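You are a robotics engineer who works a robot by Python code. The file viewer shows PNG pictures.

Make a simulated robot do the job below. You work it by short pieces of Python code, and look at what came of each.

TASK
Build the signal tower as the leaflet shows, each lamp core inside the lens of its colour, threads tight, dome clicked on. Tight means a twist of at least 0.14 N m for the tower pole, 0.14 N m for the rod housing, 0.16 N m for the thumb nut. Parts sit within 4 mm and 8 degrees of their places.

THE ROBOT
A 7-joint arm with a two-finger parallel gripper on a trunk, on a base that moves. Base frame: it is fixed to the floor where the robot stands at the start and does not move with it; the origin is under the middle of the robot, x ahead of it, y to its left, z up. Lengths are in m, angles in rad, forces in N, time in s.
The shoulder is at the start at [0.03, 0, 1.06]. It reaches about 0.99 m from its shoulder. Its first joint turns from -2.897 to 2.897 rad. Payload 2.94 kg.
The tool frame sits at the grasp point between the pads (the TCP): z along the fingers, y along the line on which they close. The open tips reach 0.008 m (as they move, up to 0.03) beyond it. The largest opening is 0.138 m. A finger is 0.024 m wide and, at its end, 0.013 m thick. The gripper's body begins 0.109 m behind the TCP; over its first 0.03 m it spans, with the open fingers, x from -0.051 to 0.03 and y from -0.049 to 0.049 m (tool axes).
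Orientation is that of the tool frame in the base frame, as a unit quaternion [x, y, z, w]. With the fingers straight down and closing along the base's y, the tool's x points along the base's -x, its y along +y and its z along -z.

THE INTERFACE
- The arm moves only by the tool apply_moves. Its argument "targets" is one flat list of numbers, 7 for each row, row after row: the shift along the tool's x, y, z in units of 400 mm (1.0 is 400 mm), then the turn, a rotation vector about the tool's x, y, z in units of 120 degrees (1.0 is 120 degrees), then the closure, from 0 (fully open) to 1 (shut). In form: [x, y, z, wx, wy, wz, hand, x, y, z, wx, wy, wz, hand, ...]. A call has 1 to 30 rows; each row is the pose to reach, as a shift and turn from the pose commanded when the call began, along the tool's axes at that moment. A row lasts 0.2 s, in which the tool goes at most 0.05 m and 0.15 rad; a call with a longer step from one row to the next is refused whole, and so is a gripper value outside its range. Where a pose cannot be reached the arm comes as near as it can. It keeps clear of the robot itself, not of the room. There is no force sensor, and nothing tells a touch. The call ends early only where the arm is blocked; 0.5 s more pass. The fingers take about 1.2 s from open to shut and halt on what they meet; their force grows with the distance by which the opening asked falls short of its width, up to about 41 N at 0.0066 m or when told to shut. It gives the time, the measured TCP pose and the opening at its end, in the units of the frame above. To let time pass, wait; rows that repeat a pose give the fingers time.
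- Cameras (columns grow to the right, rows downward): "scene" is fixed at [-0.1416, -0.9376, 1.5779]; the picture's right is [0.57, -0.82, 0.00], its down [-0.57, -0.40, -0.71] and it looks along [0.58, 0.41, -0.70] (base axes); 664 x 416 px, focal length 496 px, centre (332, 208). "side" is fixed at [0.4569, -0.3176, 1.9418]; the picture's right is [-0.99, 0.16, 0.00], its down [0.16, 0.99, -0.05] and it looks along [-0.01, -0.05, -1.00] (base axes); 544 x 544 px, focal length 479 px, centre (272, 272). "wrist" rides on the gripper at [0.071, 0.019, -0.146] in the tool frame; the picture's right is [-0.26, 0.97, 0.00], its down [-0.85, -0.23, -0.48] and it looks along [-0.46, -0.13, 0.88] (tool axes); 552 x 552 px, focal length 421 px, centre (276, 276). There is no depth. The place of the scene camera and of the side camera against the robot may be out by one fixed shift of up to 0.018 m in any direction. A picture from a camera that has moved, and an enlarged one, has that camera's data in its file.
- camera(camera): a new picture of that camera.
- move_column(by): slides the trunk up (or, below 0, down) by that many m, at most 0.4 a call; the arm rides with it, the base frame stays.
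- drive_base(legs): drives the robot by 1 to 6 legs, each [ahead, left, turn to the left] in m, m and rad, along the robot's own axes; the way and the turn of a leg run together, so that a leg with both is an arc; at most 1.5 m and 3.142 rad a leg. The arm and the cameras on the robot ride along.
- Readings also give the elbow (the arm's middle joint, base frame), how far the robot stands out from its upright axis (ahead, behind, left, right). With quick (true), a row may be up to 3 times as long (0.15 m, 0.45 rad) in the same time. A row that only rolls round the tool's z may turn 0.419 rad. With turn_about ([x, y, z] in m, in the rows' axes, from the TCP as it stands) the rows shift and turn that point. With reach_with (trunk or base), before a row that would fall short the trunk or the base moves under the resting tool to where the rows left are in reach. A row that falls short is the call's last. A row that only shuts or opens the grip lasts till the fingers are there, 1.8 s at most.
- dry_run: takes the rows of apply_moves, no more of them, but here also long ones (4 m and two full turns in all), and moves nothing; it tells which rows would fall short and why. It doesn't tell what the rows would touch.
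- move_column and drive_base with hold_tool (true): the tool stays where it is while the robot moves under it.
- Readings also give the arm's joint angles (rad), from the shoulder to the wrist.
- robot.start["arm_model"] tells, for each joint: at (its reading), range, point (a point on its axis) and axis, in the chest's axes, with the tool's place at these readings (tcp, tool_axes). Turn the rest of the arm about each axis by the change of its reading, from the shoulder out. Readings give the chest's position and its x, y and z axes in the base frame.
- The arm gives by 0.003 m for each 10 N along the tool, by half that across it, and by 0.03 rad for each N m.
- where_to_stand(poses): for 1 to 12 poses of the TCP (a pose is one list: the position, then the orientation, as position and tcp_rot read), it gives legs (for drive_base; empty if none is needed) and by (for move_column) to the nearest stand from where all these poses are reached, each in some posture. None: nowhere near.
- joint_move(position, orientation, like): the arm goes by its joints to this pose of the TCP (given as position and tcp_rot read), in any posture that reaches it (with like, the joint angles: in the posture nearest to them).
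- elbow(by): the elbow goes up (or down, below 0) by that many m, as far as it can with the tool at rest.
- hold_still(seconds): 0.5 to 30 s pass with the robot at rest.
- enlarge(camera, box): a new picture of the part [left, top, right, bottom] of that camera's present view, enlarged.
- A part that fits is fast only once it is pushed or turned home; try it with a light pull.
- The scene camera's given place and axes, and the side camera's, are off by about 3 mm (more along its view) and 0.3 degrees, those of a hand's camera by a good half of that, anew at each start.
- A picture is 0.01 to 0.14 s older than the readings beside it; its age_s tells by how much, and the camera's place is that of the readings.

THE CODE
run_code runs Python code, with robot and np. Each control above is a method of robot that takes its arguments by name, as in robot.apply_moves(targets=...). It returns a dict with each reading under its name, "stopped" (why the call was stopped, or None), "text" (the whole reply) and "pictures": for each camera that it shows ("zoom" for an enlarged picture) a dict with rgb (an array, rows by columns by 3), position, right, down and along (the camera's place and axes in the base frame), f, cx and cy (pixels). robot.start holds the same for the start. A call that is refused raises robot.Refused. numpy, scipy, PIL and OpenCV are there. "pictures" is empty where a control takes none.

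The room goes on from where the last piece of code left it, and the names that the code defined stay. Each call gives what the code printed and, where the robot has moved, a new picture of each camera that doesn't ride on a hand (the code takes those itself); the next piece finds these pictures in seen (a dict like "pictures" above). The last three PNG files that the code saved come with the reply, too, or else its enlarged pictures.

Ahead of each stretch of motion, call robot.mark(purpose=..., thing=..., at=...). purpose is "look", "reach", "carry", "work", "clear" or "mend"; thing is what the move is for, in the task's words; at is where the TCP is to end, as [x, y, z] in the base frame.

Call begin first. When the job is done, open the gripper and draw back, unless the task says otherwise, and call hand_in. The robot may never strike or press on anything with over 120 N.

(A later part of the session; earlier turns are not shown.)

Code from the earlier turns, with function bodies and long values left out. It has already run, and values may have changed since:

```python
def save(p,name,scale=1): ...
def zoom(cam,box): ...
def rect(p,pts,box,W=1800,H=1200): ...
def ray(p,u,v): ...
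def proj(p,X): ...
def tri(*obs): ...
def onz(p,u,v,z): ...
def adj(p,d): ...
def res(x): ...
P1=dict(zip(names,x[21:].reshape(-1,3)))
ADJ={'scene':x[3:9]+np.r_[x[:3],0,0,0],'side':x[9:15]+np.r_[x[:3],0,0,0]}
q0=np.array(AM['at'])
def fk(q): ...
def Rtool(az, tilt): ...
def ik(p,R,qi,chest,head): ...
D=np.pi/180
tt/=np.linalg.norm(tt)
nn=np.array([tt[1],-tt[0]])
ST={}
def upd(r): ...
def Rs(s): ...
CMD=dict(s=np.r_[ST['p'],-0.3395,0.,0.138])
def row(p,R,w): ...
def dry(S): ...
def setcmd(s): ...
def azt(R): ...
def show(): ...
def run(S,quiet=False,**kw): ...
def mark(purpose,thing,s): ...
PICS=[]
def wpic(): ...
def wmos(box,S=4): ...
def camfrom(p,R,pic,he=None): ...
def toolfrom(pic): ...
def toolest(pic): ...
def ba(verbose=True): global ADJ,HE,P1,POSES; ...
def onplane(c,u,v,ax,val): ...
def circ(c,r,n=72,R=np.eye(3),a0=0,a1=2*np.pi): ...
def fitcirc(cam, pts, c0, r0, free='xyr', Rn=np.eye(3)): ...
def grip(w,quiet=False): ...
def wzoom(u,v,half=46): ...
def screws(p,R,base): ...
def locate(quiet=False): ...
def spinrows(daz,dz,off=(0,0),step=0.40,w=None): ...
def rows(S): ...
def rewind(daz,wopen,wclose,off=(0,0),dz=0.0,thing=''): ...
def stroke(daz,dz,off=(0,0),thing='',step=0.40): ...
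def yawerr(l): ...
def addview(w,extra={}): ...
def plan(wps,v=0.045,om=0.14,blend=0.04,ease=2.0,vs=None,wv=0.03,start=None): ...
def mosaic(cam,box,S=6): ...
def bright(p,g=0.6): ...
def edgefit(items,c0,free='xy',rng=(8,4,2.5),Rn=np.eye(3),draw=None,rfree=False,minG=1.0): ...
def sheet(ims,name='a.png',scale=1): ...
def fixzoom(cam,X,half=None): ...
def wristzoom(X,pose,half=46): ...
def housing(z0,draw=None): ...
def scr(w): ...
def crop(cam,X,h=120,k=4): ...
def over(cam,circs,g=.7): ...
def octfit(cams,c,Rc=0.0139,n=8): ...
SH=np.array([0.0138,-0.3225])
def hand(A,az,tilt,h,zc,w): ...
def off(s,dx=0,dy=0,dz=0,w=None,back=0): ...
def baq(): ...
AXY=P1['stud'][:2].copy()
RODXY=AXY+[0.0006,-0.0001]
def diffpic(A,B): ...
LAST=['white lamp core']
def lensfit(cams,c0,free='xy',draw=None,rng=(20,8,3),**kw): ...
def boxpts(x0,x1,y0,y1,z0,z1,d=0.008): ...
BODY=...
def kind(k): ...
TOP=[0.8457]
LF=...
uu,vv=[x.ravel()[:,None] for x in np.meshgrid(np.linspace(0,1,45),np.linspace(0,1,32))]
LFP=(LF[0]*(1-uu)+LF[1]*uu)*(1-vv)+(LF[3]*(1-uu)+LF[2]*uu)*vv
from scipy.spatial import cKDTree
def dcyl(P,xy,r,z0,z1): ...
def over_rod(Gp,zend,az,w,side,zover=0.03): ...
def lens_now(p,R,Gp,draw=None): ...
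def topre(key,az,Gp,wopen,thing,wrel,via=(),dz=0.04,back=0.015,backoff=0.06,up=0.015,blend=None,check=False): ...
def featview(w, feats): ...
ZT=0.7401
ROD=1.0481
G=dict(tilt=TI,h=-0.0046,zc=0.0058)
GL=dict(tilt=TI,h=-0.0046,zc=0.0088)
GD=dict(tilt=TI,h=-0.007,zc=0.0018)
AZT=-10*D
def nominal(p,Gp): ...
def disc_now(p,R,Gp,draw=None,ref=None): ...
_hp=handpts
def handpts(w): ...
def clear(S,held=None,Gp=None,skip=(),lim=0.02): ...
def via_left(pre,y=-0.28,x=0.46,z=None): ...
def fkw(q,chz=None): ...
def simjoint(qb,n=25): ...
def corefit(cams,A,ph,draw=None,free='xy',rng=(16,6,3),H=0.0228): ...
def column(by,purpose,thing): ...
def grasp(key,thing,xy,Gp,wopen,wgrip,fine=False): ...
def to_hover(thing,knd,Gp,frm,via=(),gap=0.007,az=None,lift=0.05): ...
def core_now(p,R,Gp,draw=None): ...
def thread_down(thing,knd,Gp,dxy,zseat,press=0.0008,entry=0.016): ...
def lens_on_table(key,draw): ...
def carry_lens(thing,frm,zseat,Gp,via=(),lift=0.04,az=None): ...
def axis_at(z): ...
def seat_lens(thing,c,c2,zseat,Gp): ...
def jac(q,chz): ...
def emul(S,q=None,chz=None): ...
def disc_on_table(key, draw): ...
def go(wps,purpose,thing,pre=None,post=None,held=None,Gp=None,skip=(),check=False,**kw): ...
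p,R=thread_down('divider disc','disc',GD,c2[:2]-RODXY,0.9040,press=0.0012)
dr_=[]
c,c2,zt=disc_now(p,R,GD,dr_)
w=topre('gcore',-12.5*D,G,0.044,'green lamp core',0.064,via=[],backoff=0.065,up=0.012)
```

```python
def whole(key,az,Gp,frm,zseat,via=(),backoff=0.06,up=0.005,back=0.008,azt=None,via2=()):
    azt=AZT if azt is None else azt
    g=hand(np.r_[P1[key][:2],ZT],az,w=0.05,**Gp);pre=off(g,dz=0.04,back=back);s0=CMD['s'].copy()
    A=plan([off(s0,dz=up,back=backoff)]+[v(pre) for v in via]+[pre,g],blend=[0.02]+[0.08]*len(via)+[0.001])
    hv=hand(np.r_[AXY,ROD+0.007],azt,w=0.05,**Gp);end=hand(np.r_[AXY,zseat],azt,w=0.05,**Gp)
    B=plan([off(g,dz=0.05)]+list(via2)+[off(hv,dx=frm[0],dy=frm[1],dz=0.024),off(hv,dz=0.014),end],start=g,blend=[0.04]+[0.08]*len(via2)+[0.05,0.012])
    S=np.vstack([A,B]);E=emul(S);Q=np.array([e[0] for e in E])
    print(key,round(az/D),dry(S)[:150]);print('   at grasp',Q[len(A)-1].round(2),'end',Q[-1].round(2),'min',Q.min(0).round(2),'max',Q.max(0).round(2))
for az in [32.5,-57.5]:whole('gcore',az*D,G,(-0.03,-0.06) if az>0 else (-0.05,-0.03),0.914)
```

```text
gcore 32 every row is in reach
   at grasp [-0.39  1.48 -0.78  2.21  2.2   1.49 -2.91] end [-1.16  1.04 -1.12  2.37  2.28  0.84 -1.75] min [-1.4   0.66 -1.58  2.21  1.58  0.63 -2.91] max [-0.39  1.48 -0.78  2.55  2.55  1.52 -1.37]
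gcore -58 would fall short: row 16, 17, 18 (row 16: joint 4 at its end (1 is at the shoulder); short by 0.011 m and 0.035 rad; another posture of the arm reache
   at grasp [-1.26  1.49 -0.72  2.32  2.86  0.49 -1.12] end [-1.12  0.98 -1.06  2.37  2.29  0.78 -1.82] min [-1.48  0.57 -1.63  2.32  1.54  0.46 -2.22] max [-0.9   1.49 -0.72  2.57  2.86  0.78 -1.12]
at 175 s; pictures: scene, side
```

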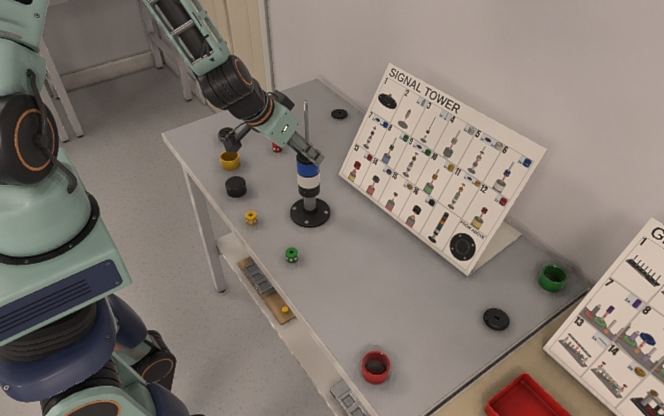

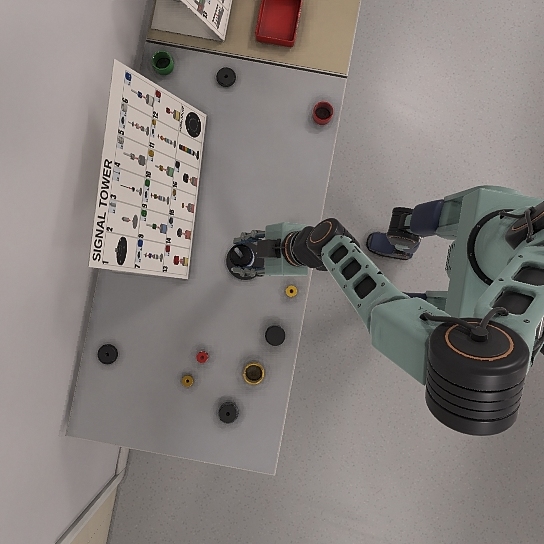

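```python
w=topre('gcore',32.5*D,G,0.044,'green lamp core',0.064,via=[],backoff=0.06,up=0.005,back=0.008)
def core_on_table(key,draw):
    c0=np.r_[P1[key][:2],ZT];zw=wristzoom(c0+[0,0,.012],PICS[-1]['pose'],60)
    c,i=corefit([zw],c0,CMD['s'][3],draw,rng=(24,10,4));print('  ',key,((c-c0)*1e3).round(2),i);return c,c0
dr_=[];cg,c0=core_on_table('gcore',dr_);sheet(dr_+[w['rgb'],fixzoom('scene',np.r_[AXY,0.89])['rgb']])
```

```text
reach green lamp core 11 rows; clearances {'hand-tower': (0, 0)} forearm 140 q end [-0.41  1.4  -0.85  2.28  2.12  1.52 -2.91]
t 178.8 p [ 0.3519 -0.4671  0.8164] dp(mm) [-0.5  0.   0.9] dr(mrad) [ 1.2 -0.7  2.8] az 32.5 w 0.044 q [-0.389  1.388 -0.838  2.279  2.11   1.497 -2.92 ] chest z 1.221
  loc [('s2', np.float64(1.09)), ('s4', np.float64(1.22))] cost 0.8 p [ 0.3517 -0.4666  0.8148] -cmd(mm) [-0.62  0.48 -0.76] rot(mrad) [ 0.8 -0.4  2.7]
   gcore [0.67 0.41 0.  ] {'ph': np.float64(32.8), 'n': 46, 'inl': 29}
at 179 s; pictures: scene, side, a.png
```

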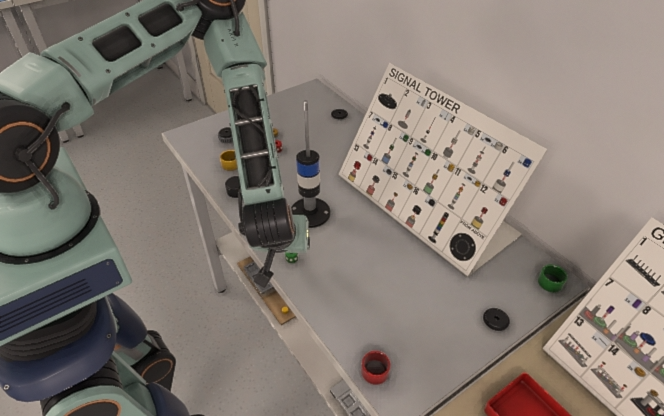

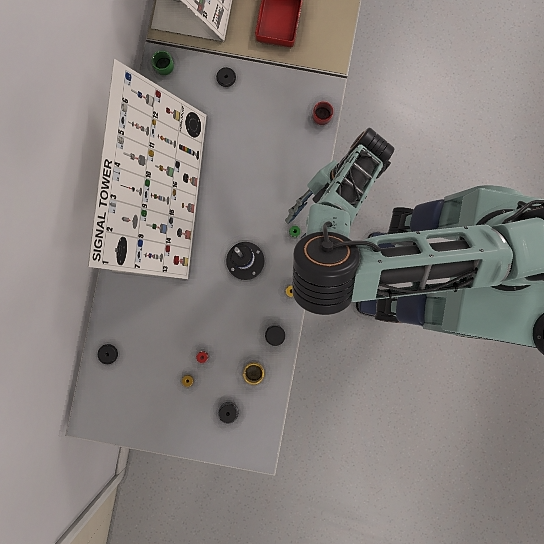

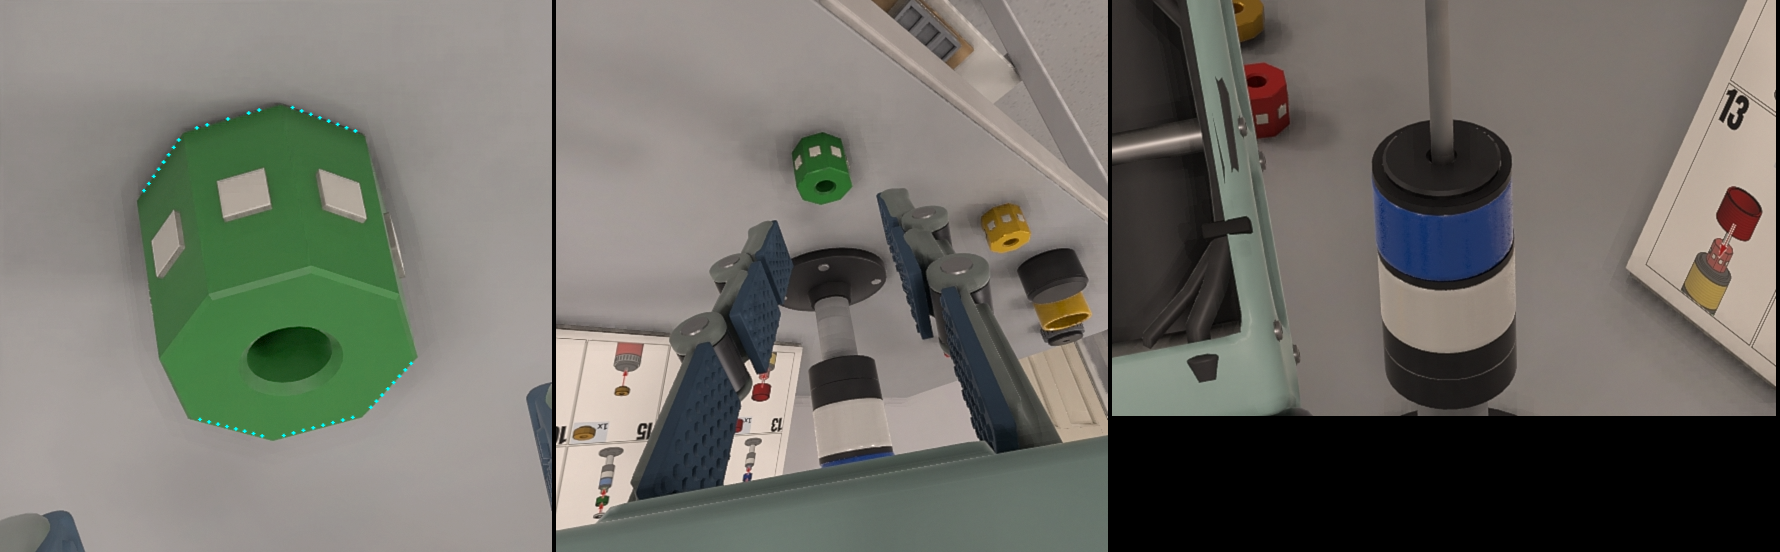

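```python
grasp('gcore','green lamp core',cg[:2],G,0.040,0.0225);assert 0.025<ST['w']<0.028
p,R=to_hover('green lamp core','core',G,(-0.025,-0.06))
dr_=[];A,c2=core_now(p,R,G,dr_);sheet(dr_)
```

```text
reach green lamp core 6 rows; clearances {'hand-table': (6, 4)} forearm 149 q end [-0.38  1.46 -0.76  2.21  2.19  1.46 -2.92]
t 180.9 p [ 0.3606 -0.4613  0.7769] dp(mm) [0.5 1.4 0.4] dr(mrad) [ 5.  -2.2  6.2] az 32.5 w 0.026 q [-0.37   1.457 -0.757  2.201  2.185  1.461 -2.927] chest z 1.221
  carry green lamp core 14 rows; clearances {'hand-rod': (15, 13), 'hand-table': (8, 0)} forearm 153 q end [-1.4   0.67 -1.47  2.34  1.64  0.65 -1.38]
t 184.0 p [ 0.4923 -0.402   1.0894] dp(mm) [ 0.4  0.3 -0.9] dr(mrad) [ 4.6 -1.3 -0.3] az -10.0 w 0.026 q [-1.398  0.724 -1.503  2.334  1.656  0.709 -1.372] chest z 1.2194
  core by wrist [  -1.18   -0.34 1054.3 ] {'ph': np.float64(-9.8), 'n': 46, 'inl': 39} overhead [-0.57 -0.6 ] {'ph': np.float64(-9.4), 'n': 51, 'inl': 32} nominal [   0.12   -0.53 1054.3 ]
at 184 s; pictures: scene, side, a.png
```

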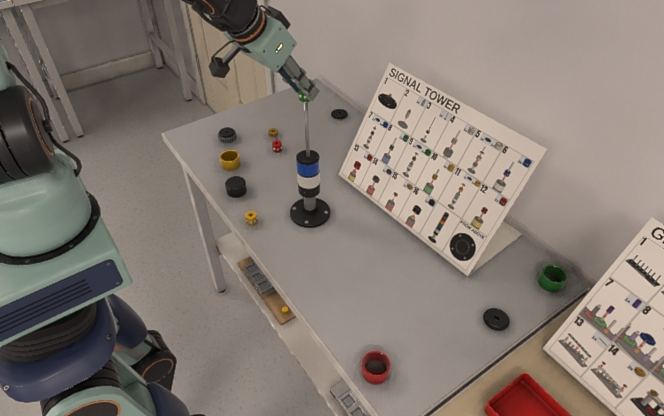

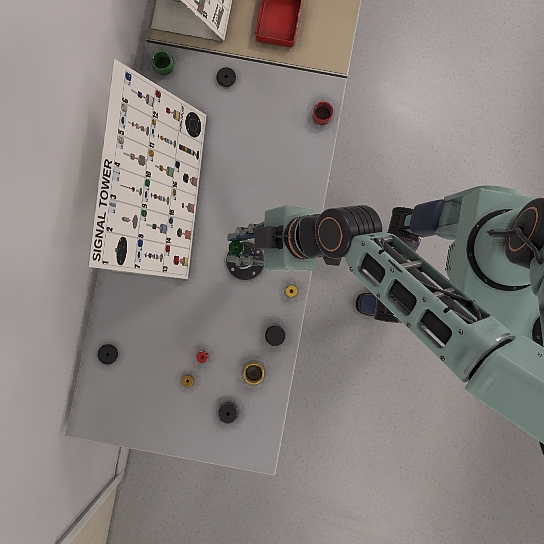

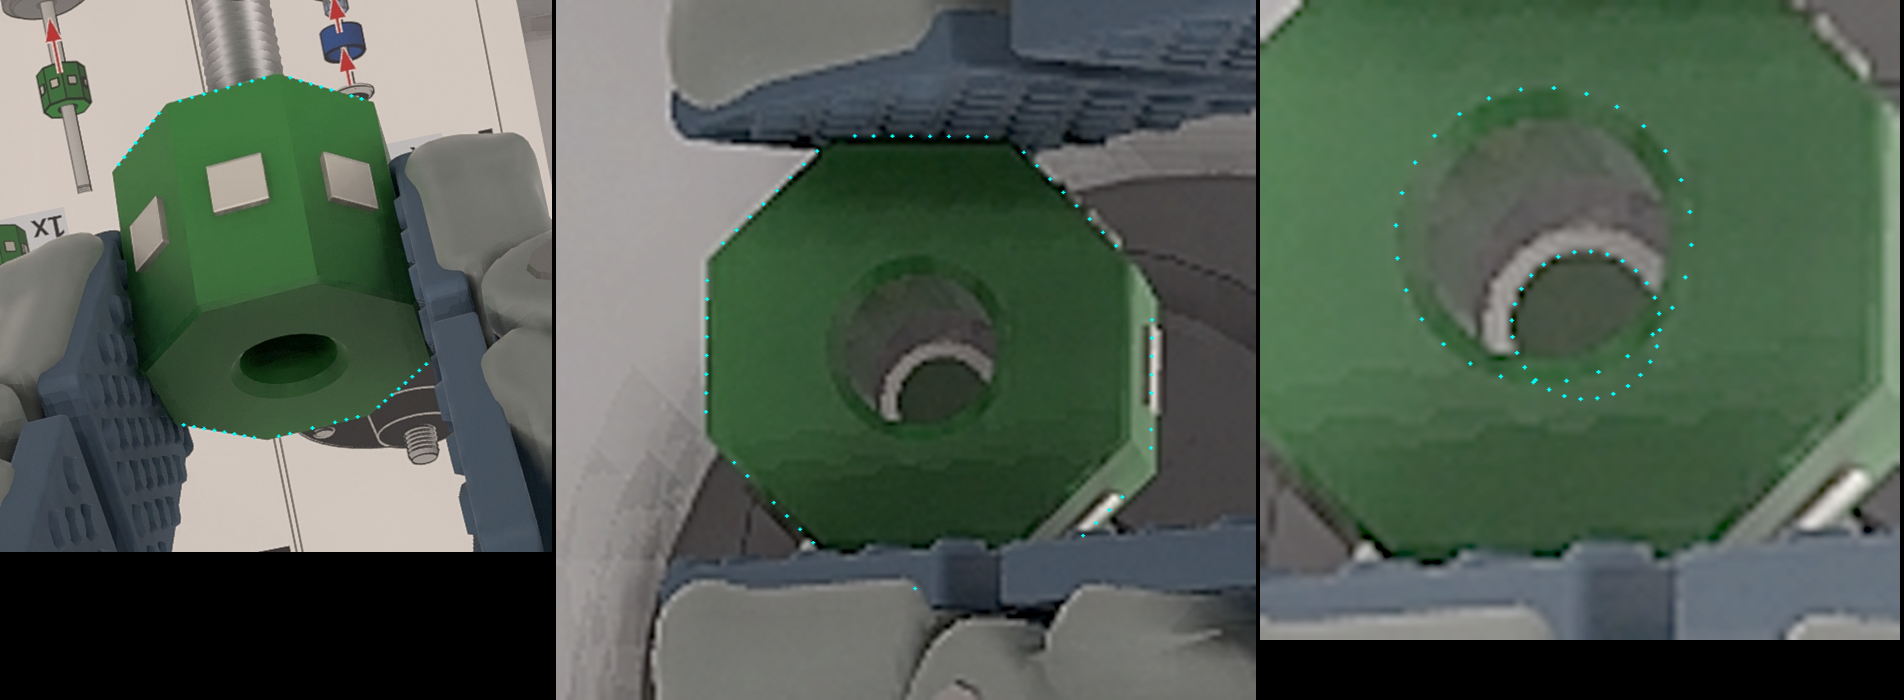

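```python
p,R=thread_down('green lamp core','core',G,c2[:2]-RODXY,0.914)
A=nominal(p,G);zw=wristzoom(A+[0,0,.008],(p,R),70);dr_=[];c,i=corefit([zw],A,CMD['s'][3],dr_,rng=(24,10,4));print(A,c,i)
sheet(dr_+[fixzoom('scene',np.r_[AXY,0.914])['rgb']],scale=1.2)
C1=adj(mosaic('scene',[440,130,664,416],4),ADJ['scene']);C2=adj(mosaic('side',[90,0,310,150],4),ADJ['side']);sheet([bright(C1,.7)['rgb'],bright(C2,.7)['rgb']],'b.png')
```

```text
carry green lamp core 10 rows; clearances {'hand-rod': (8, 5), 'hand-tower': (4, 9)} forearm 149 q end [-1.16  1.06 -1.13  2.36  2.27  0.85 -1.74]
t 186.2 p [ 0.4924 -0.4019  0.949 ] dp(mm) [-0.  -0.2  0.6] dr(mrad) [ 5.6 -5.8  2.1] az -10.0 w 0.026 q [-1.162  1.065 -1.133  2.363  2.269  0.86  -1.731] chest z 1.219
  loc [('s3', np.float64(0.87))] cost 0.0 p [ 0.492  -0.4023  0.9494] -cmd(mm) [-0.49 -0.62  0.99] rot(mrad) [ 4.5 -4.5  1.7]
[ 0.5032 -0.4043  0.9138] [ 0.502  -0.4041  0.9138] {'ph': np.float64(-9.6), 'n': 44, 'inl': 42}
at 186 s; pictures: scene, side, a.png, b.png
```

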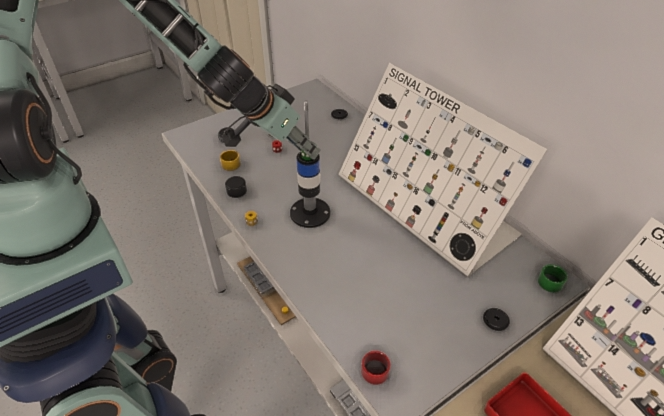

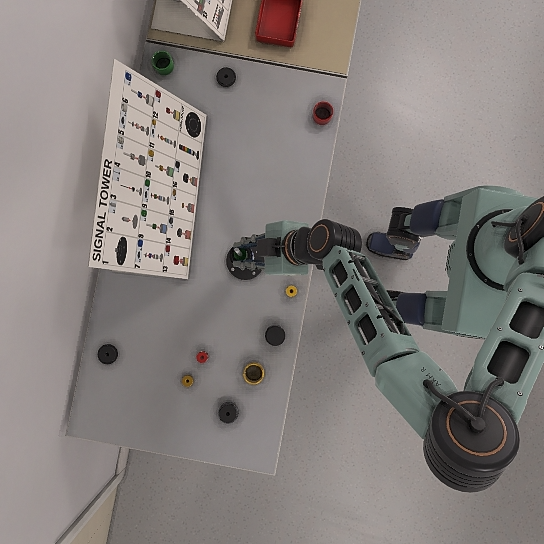

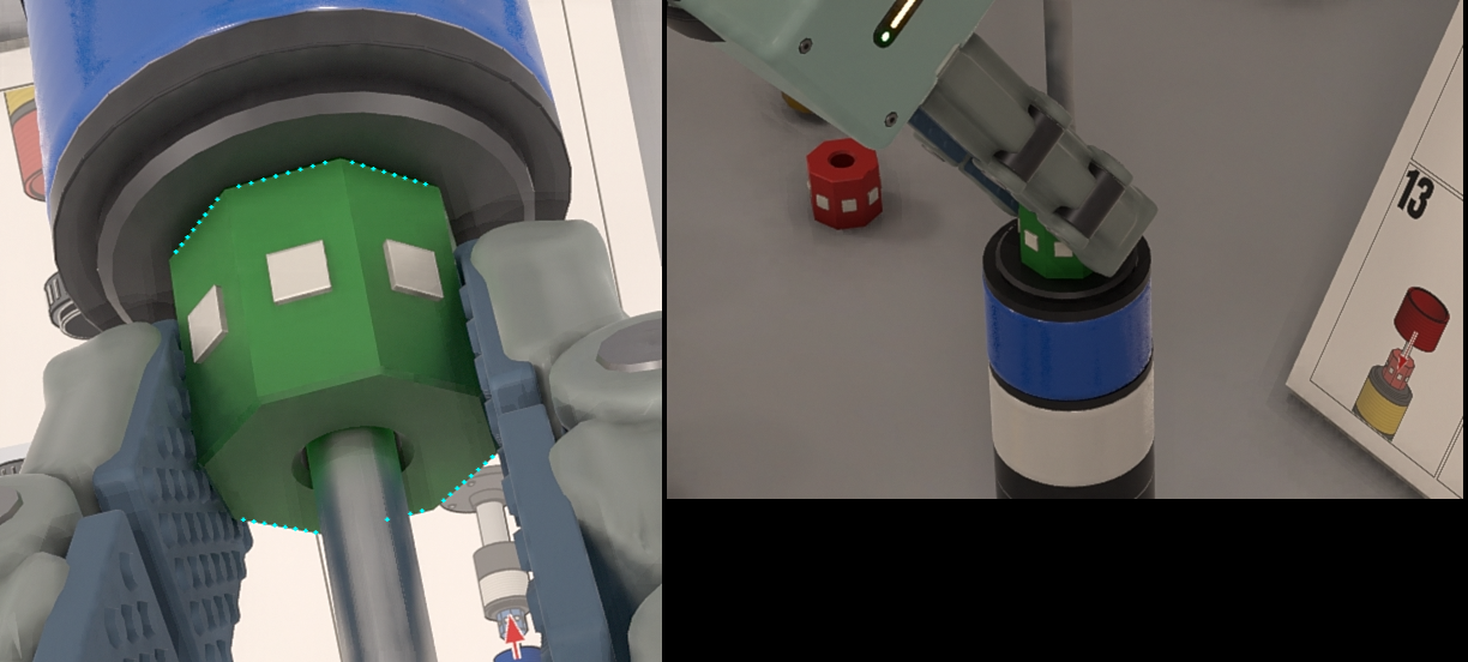

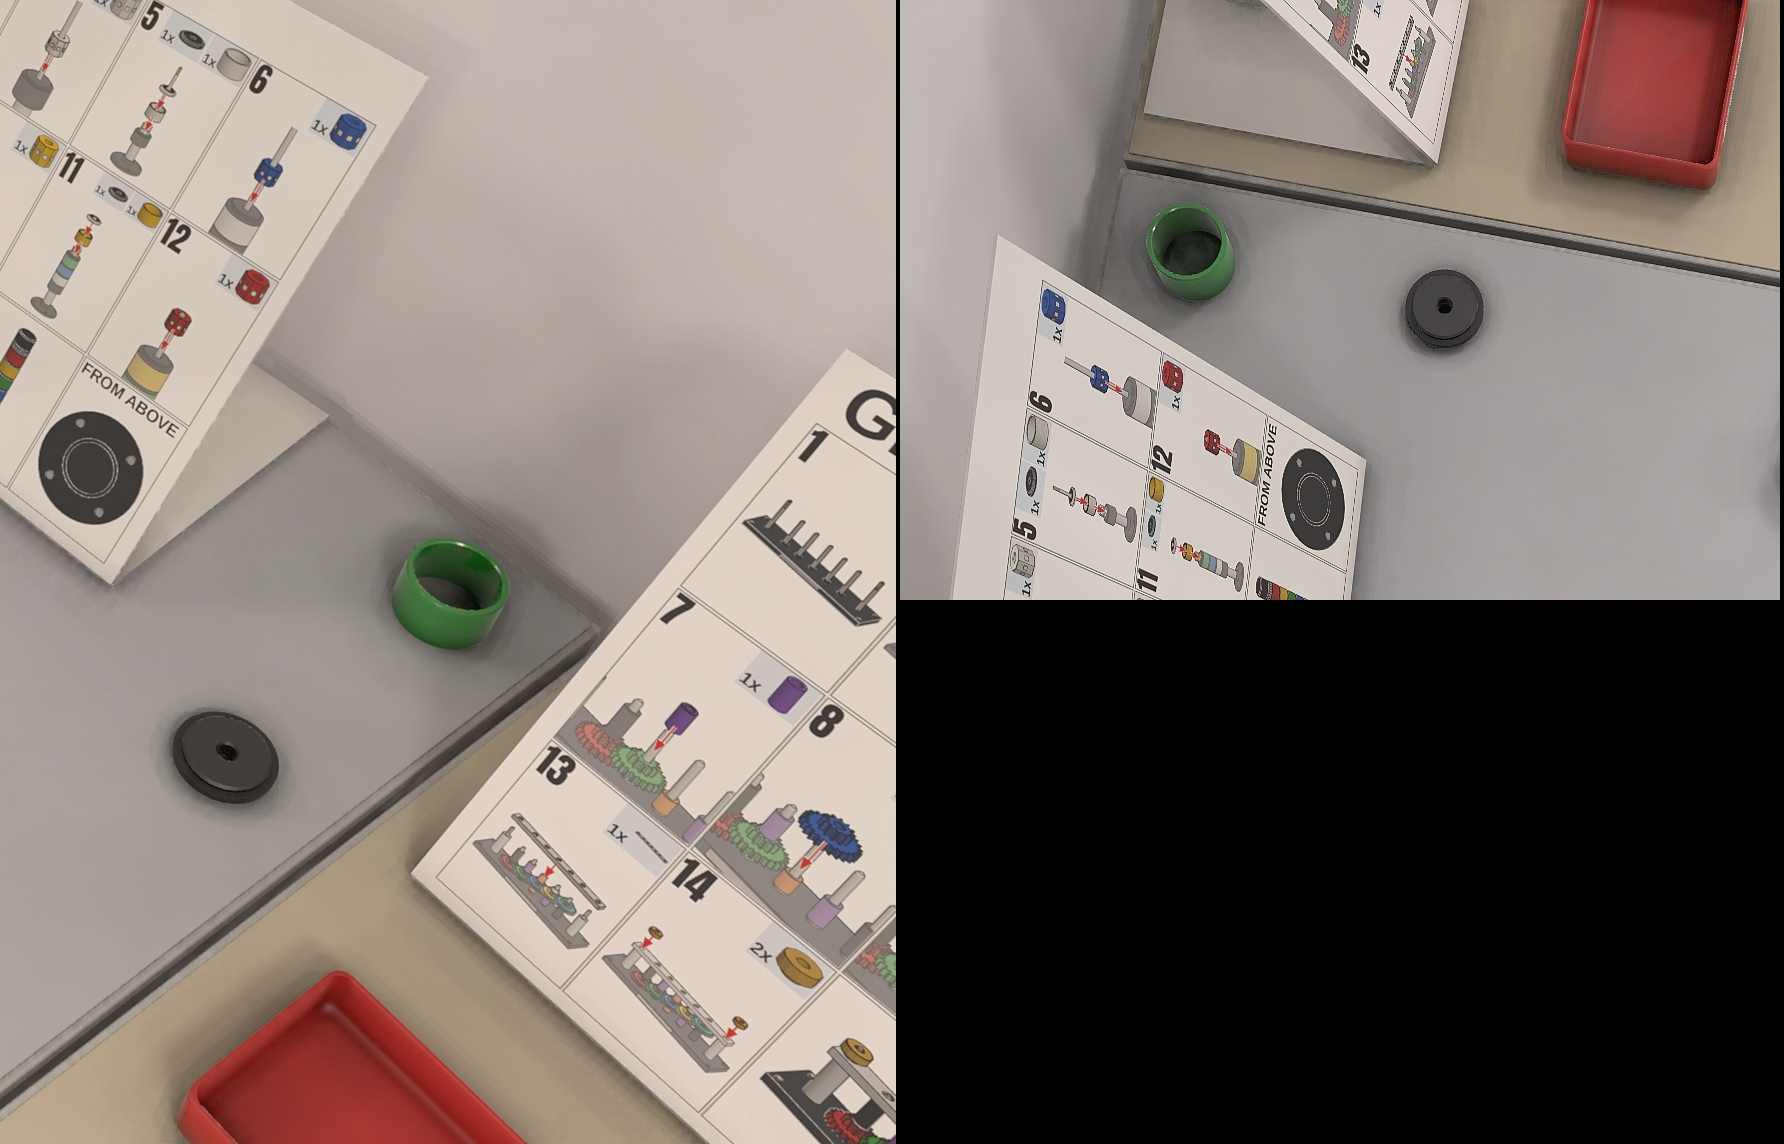

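```python
n2=tri((C1,413,876),(C2,537,165));print('neighbour foot',n2);o,d=ray(C1,848,350);t0=n2[0][:2]@tt
top2=o+d*((t0-o[:2]@tt)/(d[:2]@tt));print('neighbour top',top2,top2[:2]@nn,'t',t0)
bk=tri((C1,598,630),(C2,222,170));print('back corner',bk,bk[0][:2]@nn,bk[0][:2]@tt)
print('leaflet',LF,LF[:,:2]@nn,LF[:,:2]@tt, 'top right',tri((C1,428,77),(C2,100,236)),'foot right',tri((C1,111,584),(C2,467,459)))
WALL=bk[0][:2]@nn
L2=np.array([top2,top2-np.r_[tt,0]*.42,n2[0]-np.r_[tt,0]*.42,n2[0]]);LFP2=(L2[0]*(1-uu)+L2[1]*uu)*(1-vv)+(L2[3]*(1-uu)+L2[2]*uu)*vv
wt,wz=np.meshgrid(np.arange(-0.9,0.3,0.008),np.arange(0.74,1.2,0.008));WP=np.c_[WALL*nn[0]+wt.ravel()*tt[0],WALL*nn[1]+wt.ravel()*tt[1],wz.ravel()]
LFT=cKDTree(np.vstack([LFP,LFP2,WP]))
for key in ['glens','dA']:
  for ti in [35,42,48]:
    for az in ([-25,-33,-40] if key=='glens' else [5]):
        Gp=dict(GL,tilt=ti*D);g=hand(np.r_[P1[key][:2],ZT],az*D,w=0.066,**Gp);W_=g[:3]-Rs(g)[:,2]*0.272
        P=g[:3]+_hp(0.066)@Rs(g).T
        print(key,ti,az,'wrist dist',[round(np.linalg.norm(W_-np.r_[SH,z]),3) for z in(1.22,1.14,1.06,1.0)],'leaflet/wall',LFT.query(P)[0].min().round(3),'dD',round(dcyl(P,P1['dD'][:2],.025,ZT,ZT+.01),3),'cam low',(P[P.shape[0]-len(BODY):,2].min()-ZT).round(3))
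qq=q0.copy();
for j4 in [0.035,0.1,0.2,0.3,0.5,0.8,2.565]:
    qq[3]=j4;pts=fk(qq)[2];print(j4,np.linalg.norm(pts[5]-pts[1]).round(4))
```

```text
neighbour foot (array([ 0.4686, -0.9722,  0.7431]), array([0.0008, 0.0008]))
neighbour top [ 0.6098 -1.0224  1.0055] 0.9168437031195473 t -0.7592794070402442
back corner (array([ 0.6697, -1.0043,  0.736 ]), array([0.0004, 0.0004])) 0.9672406702701867 -0.722177305223467
leaflet [[ 0.7965 -0.4204  1.0042]
 [ 0.6886 -0.826   1.0045]
 [ 0.542  -0.7885  0.7455]
 [ 0.6506 -0.3815  0.7468]] [0.8913 0.9253 0.7747 0.7408] [-0.1296 -0.5478 -0.5616 -0.1417] top right (array([ 0.6868, -0.8259,  1.0055]), array([0.0007, 0.0007])) foot right (array([ 0.5416, -0.7876,  0.7466]), array([0.0003, 0.0003]))
glens 35 -25 wrist dist [np.float64(0.745), np.float64(0.726), np.float64(0.715), np.float64(0.712)] leaflet/wall 0.042 dD 0.076 cam low 0.086
glens 35 -33 wrist dist [np.float64(0.738), np.float64(0.718), np.float64(0.707), np.float64(0.704)] leaflet/wall 0.036 dD 0.077 cam low 0.086
glens 35 -40 wrist dist [np.float64(0.734), np.float64(0.714), np.float64(0.703), np.float64(0.701)] leaflet/wall 0.031 dD 0.082 cam low 0.086
glens 42 -25 wrist dist [np.float64(0.727), np.float64(0.705), np.float64(0.691), np.float64(0.686)] leaflet/wall 0.043 dD 0.054 cam low 0.064
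glens 42 -33 wrist dist [np.float64(0.718), np.float64(0.695), np.float64(0.681), np.float64(0.677)] leaflet/wall 0.036 dD 0.057 cam low 0.064
glens 42 -40 wrist dist [np.float64(0.714), np.float64(0.691), np.float64(0.677), np.float64(0.673)] leaflet/wall 0.028 dD 0.065 cam low 0.064
glens 48 -25 wrist dist [np.float64(0.716), np.float64(0.69), np.float64(0.674), np.float64(0.667)] leaflet/wall 0.043 dD 0.035 cam low 0.045
glens 48 -33 wrist dist [np.float64(0.706), np.float64(0.68), np.float64(0.663), np.float64(0.657)] leaflet/wall 0.036 dD 0.04 cam low 0.045
glens 48 -40 wrist dist [np.float64(0.701), np.float64(0.675), np.float64(0.658), np.float64(0.652)] leaflet/wall 0.025 dD 0.051 cam low 0.045
dA 35 5 wrist dist [np.float64(0.733), np.float64(0.713), np.float64(0.702), np.float64(0.699)] leaflet/wall 0.033 dD 0.638 cam low 0.086
dA 42 5 wrist dist [np.float64(0.712), np.float64(0.689), np.float64(0.675), np.float64(0.671)] leaflet/wall 0.034 dD 0.625 cam low 0.064
dA 48 5 wrist dist [np.float64(0.699), np.float64(0.673), np.float64(0.656), np.float64(0.65)] leaflet/wall 0.035 dD 0.61 cam low 0.045
0.035 0.7111
0.1 0.7126
0.2 0.7133
0.3 0.7123
0.5 0.7049
0.8 0.6806
2.565 0.2676
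at 186 s; pictures: none, as the robot has not moved
```

```python
GL2=dict(GL,tilt=42*D);AZG=-29*D
g=hand(np.r_[P1['glens'][:2],ZT],AZG,w=0.066,**GL2);pre=off(g,dz=0.04,back=0.015);hi=off(pre,dz=0.13)
s0=off(CMD['s'],w=0.042);a=off(s0,dz=0.012,back=0.055)
b=np.r_[0.42,-0.62,0.97,-22*D,39*D,0.055];c=off(hi,back=0.14,dz=0.005)
kw=dict(vs=[0.03,0.045,0.045,0.035],blend=[0.02,0.1,0.07])
S=go([a,b,c,hi],"reach","green lens",pre=[s0],check=True,**kw)
S2_=np.array([off(hi,dz=-z) for z in np.linspace(0,0.13,6)]+[g]);sv=CMD['s'].copy();CMD['s']=hi;print(clear(S2_,skip=['glens'],lim=0.05));CMD['s']=sv
print(clear(S,lim=0.05))
```

```text
reach green lens 20 rows; clearances {'hand-rod': (10, 0), 'hand-tower': (4, 0)} forearm 149 q end [ 0.12  1.5  -1.18  0.89  1.93  0.87 -1.12]
{'hand-leaflet': (39, 6), 'hand-table': (8, 6)}
{'hand-rod': (10, 0), 'hand-tower': (4, 0), 'hand-leaflet': (41, 19)}
at 186 s; pictures: scene, side
```

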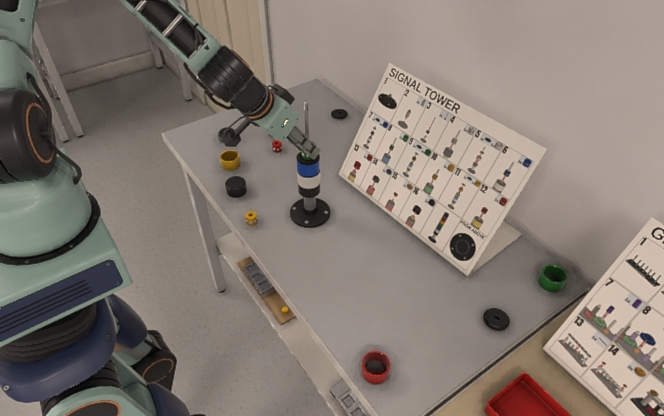

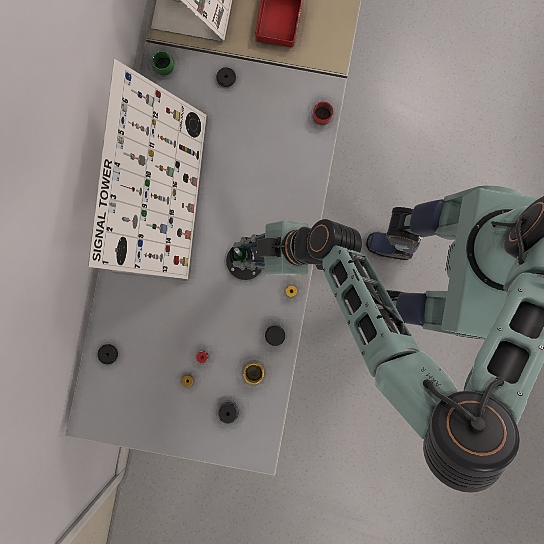

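```python
E=emul(S);E2=emul([pre,g],q=E[-1][0],chz=1.22-0.13);print([(e[0].round(2),round(e[1],3),round(e[2],3),e[3]) for e in E2])
assert min(min(e[1],e[2]) for e in E2)>0.04
mark("clear","green lamp core",s0);run([s0],quiet=True)
go([a,b,c,hi],"reach","green lens",**kw)
column(-0.13,"reach","green lens");LAST[0]='green lens'
locate();w=PICS[-1]
dr_=[];cg,c0=lens_on_table('glens',dr_);sheet(dr_+[w['rgb']],scale=1.3)
```

```text
[(array([ 0.13,  1.51, -1.18,  0.89,  1.94,  0.87, -1.12]), np.float64(0.157), np.float64(0.165), array([ 0.3221, -0.5112,  1.1001])), (array([ 0.2 ,  1.6 , -1.17,  0.71,  1.92,  0.8 , -1.04]), np.float64(0.175), np.float64(0.135), array([ 0.3072, -0.5325,  1.0663]))]
  reach green lens 19 rows; clearances {'hand-rod': (16, 0), 'hand-tower': (4, 0)} forearm 155 q end [ 0.12  1.5  -1.18  0.89  1.93  0.87 -1.12]
t 191.3 p [ 0.6036 -0.9184  0.9467] dp(mm) [-1.4  0.3 -1. ] dr(mrad) [1.9 4.1 2.1] az -29.0 w 0.0656 q [ 0.126  1.513 -1.183  0.885  1.943  0.873 -1.119] chest z 1.2216
t 193.4 p [ 0.6045 -0.9172  0.8167] dp(mm) [-0.5  1.5 -1. ] dr(mrad) [-1.   0.3  1.2] az -29.0 w 0.0656 q [ 0.124  1.508 -1.18   0.89   1.939  0.871 -1.121] chest z 1.0897
   None [-0.31, 0.143]
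  loc [] cost 0.0 p [ 0.6037 -0.9184  0.8167] -cmd(mm) [-1.27  0.33 -1.02] rot(mrad) [-0.3  0.3  1.7]
   glens [ 0.6297 -0.9324  0.7401] {'n': 84, 'inl': 77, 'med': 0.39, 'dr': 0.0} map [ 0.6305 -0.9328  0.7401]
at 193 s; pictures: scene, side, a.png
```

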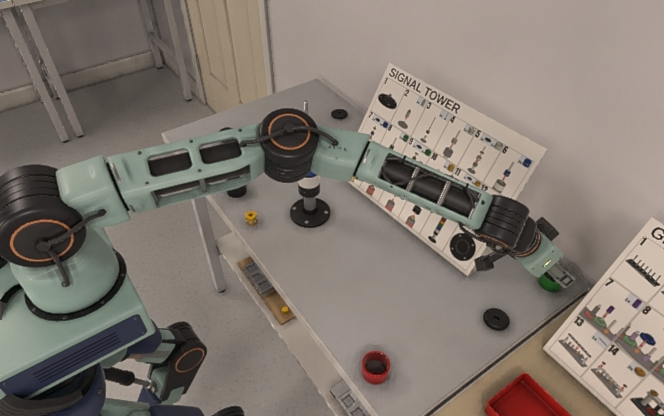

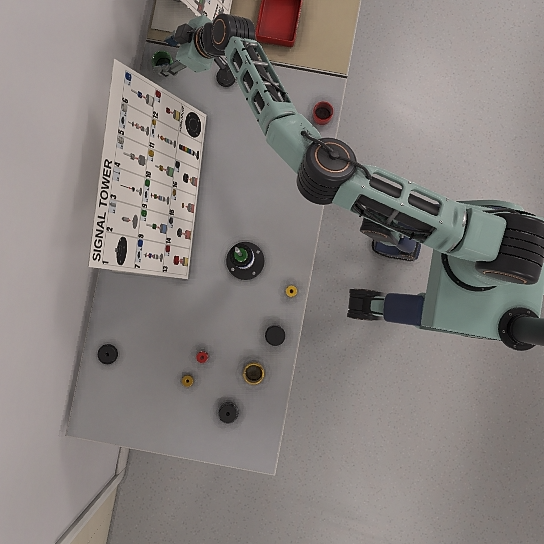

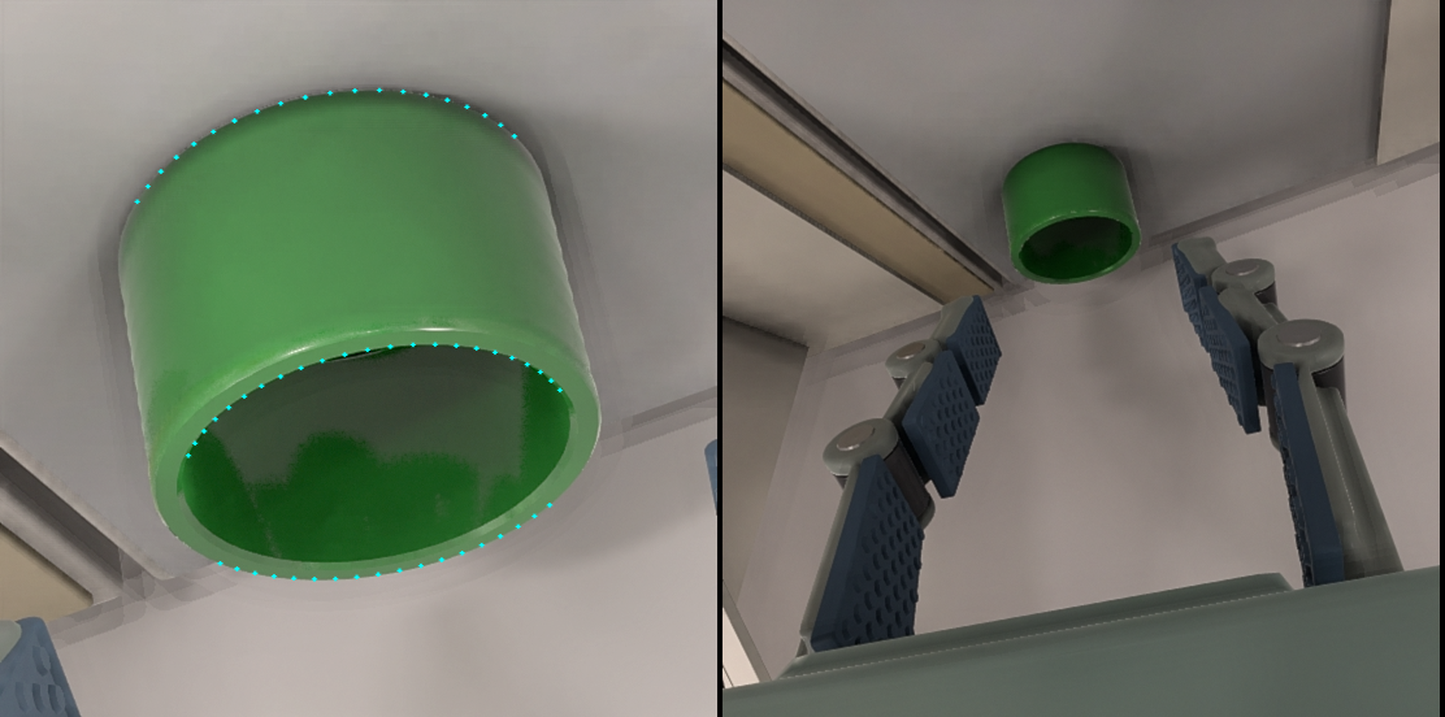

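```python
grasp('glens','green lens',cg[:2],GL2,0.064,0.0465);assert 0.049<ST['w']<0.0515
column(0.13,"carry","green lens")
SEAT=0.9107
v1=off(CMD['s'],back=0.15,dz=0.08)
p,R=carry_lens('green lens',(-0.005,-0.09),SEAT,GL2,via=[v1],lift=0,az=-5*D)
dr_=[];c,c2=lens_now(p,R,GL2,dr_);sheet(dr_,scale=1.5)
```

```text
reach green lens 6 rows; clearances {'hand-table': (9, 5)} forearm 135 q end [ 0.2   1.6  -1.18  0.71  1.92  0.8  -1.04]
t 196.0 p [ 0.619  -0.9254  0.7772] dp(mm) [ 0.4  0.5 -1.6] dr(mrad) [1.9 4.1 2.1] az -29.0 w 0.0497 q [ 0.202  1.595 -1.162  0.696  1.904  0.799 -1.031] chest z 1.0896
t 198.8 p [ 0.6187 -0.9258  0.9074] dp(mm) [ 0.1  0.1 -1.4] dr(mrad) [1.9 4.1 2.1] az -29.0 w 0.0497 q [ 0.195  1.607 -1.192  0.702  1.936  0.808 -1.031] chest z 1.2208
   None [-0.44, 0.013]
  carry green lens 24 rows; clearances {'hand-tower': (11, 23)} forearm 165 q end [-1.19  1.23 -1.18  2.44  2.47  1.13 -1.85]
t 204.0 p [ 0.4876 -0.4016  0.9534] dp(mm) [-1.   1.6 -0.7] dr(mrad) [-0.2 -2.3  3.6] az -5.0 w 0.0497 q [-1.203  1.255 -1.192  2.443  2.47   1.141 -1.831] chest z 1.2207
  loc [] cost 0.0 p [ 0.4873 -0.4024  0.9534] -cmd(mm) [-1.25  0.72 -0.73] rot(mrad) [-1.3 -1.5  2.4]
  lens by wrist [ -2.37   0.67 916.29] {'n': 87, 'inl': 82, 'med': 0.44, 'dr': 0.0} overhead [-0.62 -0.06] {'n': 127, 'inl': 90, 'med': 0.74, 'dr': 0.0} nominal [ -0.95   0.52 915.77]
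at 204 s; pictures: scene, side, a.png
```

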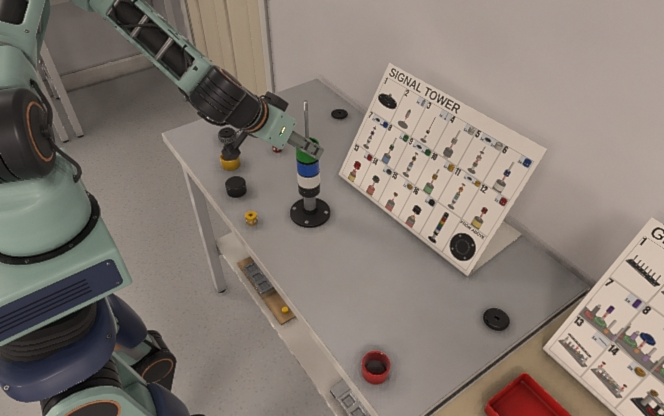

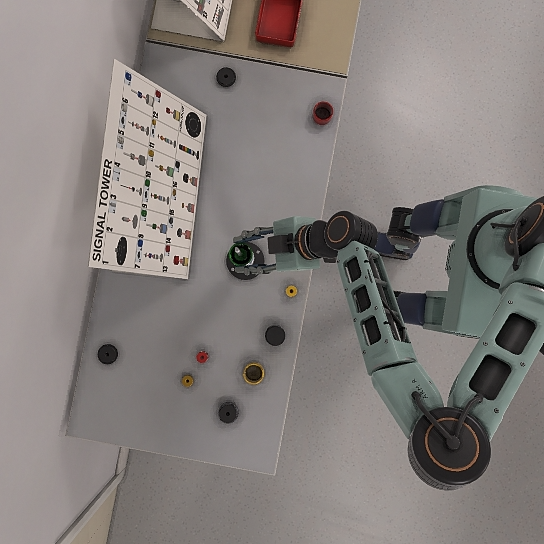

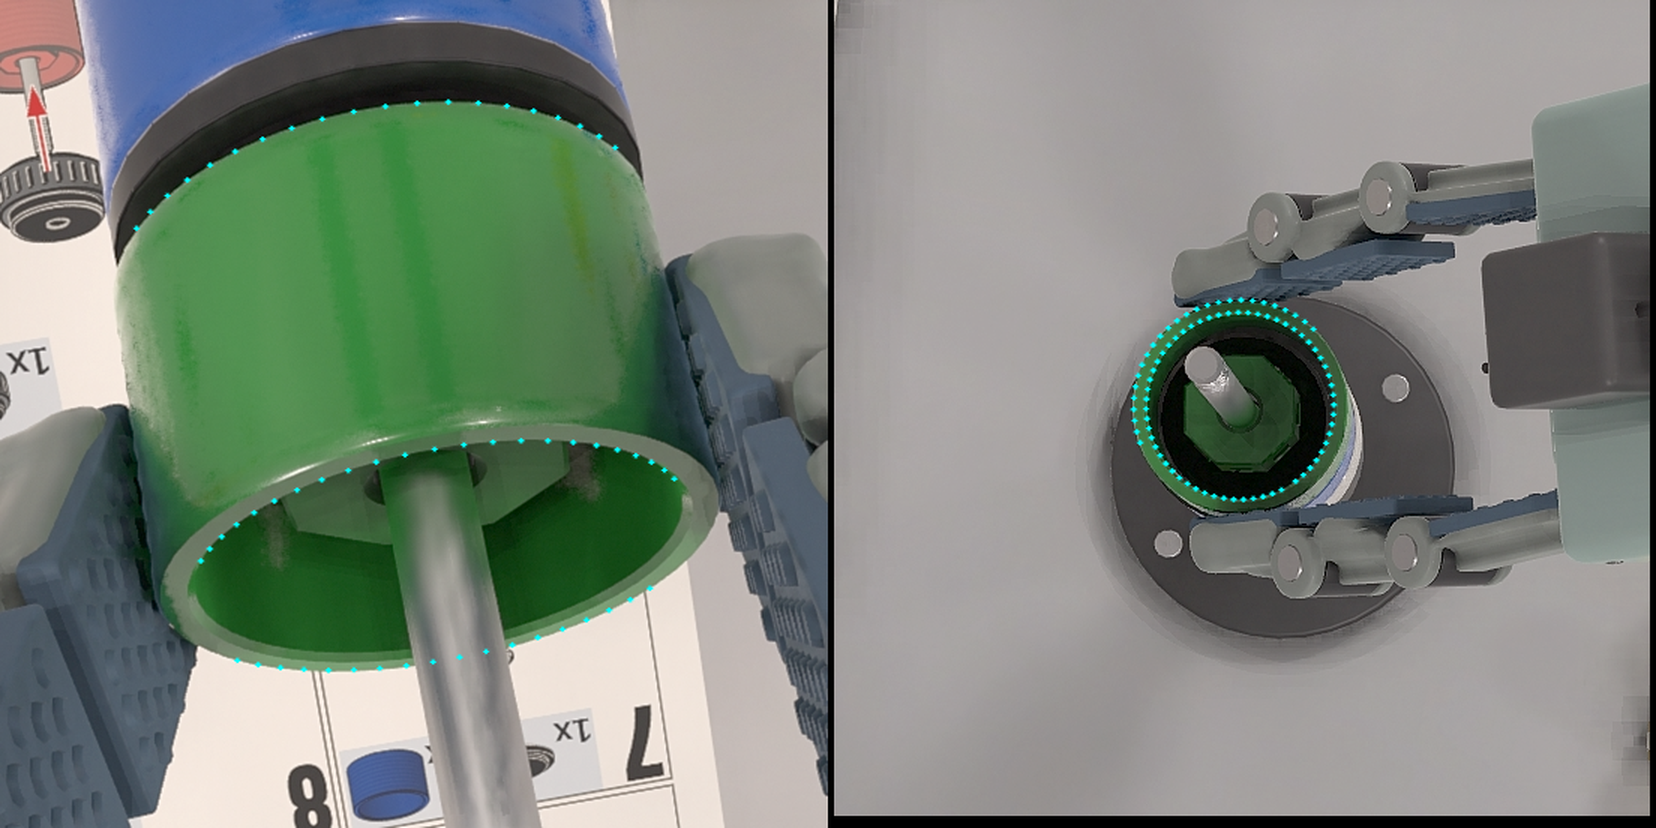

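```python
c=seat_lens('green lens',c,c2,SEAT,GL2)
TOP[0]=0.9407
try: topre('dD',-45*D,GD,0.068,'divider disc',0.066,via=[lambda pre:np.r_[0.41,-0.60,0.94,-22*D,38*D,0.068]],backoff=0.055,up=0.005,check=True)
except RuntimeError as e:print(e)
```

```text
carry green lens 3 rows; clearances {'hand-tower': (4, 2)} forearm 161 q end [-1.19  1.27 -1.18  2.44  2.49  1.14 -1.83]
t 205.0 p [ 0.4906 -0.4028  0.9481] dp(mm) [1.1 0.3 0.6] dr(mrad) [-1.4 -4.1  1.1] az -5.0 w 0.0497 q [-1.196  1.267 -1.178  2.436  2.487  1.145 -1.833] chest z 1.2208
  loc [] cost 0.0 p [ 0.4893 -0.4029  0.9485] -cmd(mm) [-0.18  0.23  1.  ] rot(mrad) [-0.2 -4.3  0.9]
  lens by wrist [ -0.21   0.18 911.48] {'n': 87, 'inl': 83, 'med': 0.24, 'dr': 0.0} overhead [1.09 0.05] {'n': 124, 'inl': 110, 'med': 0.71, 'dr': 0.0} nominal [  1.01   0.05 910.91]
  reach divider disc 18 rows; clearances {'hand-tower': (1, 0)} forearm 139 q end [-0.11  1.63 -1.13  1.46  2.24  0.83 -1.29]
would fall short: row 4 (row 4: joint 4 at its end (1 is at the shoulder); short by 0.01 m and 0.0 rad; another posture of the arm reaches the last pose; with reach_with the robot looks for a place from which the rows are in reach)
dry
at 205 s; pictures: scene, side, a.png
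```

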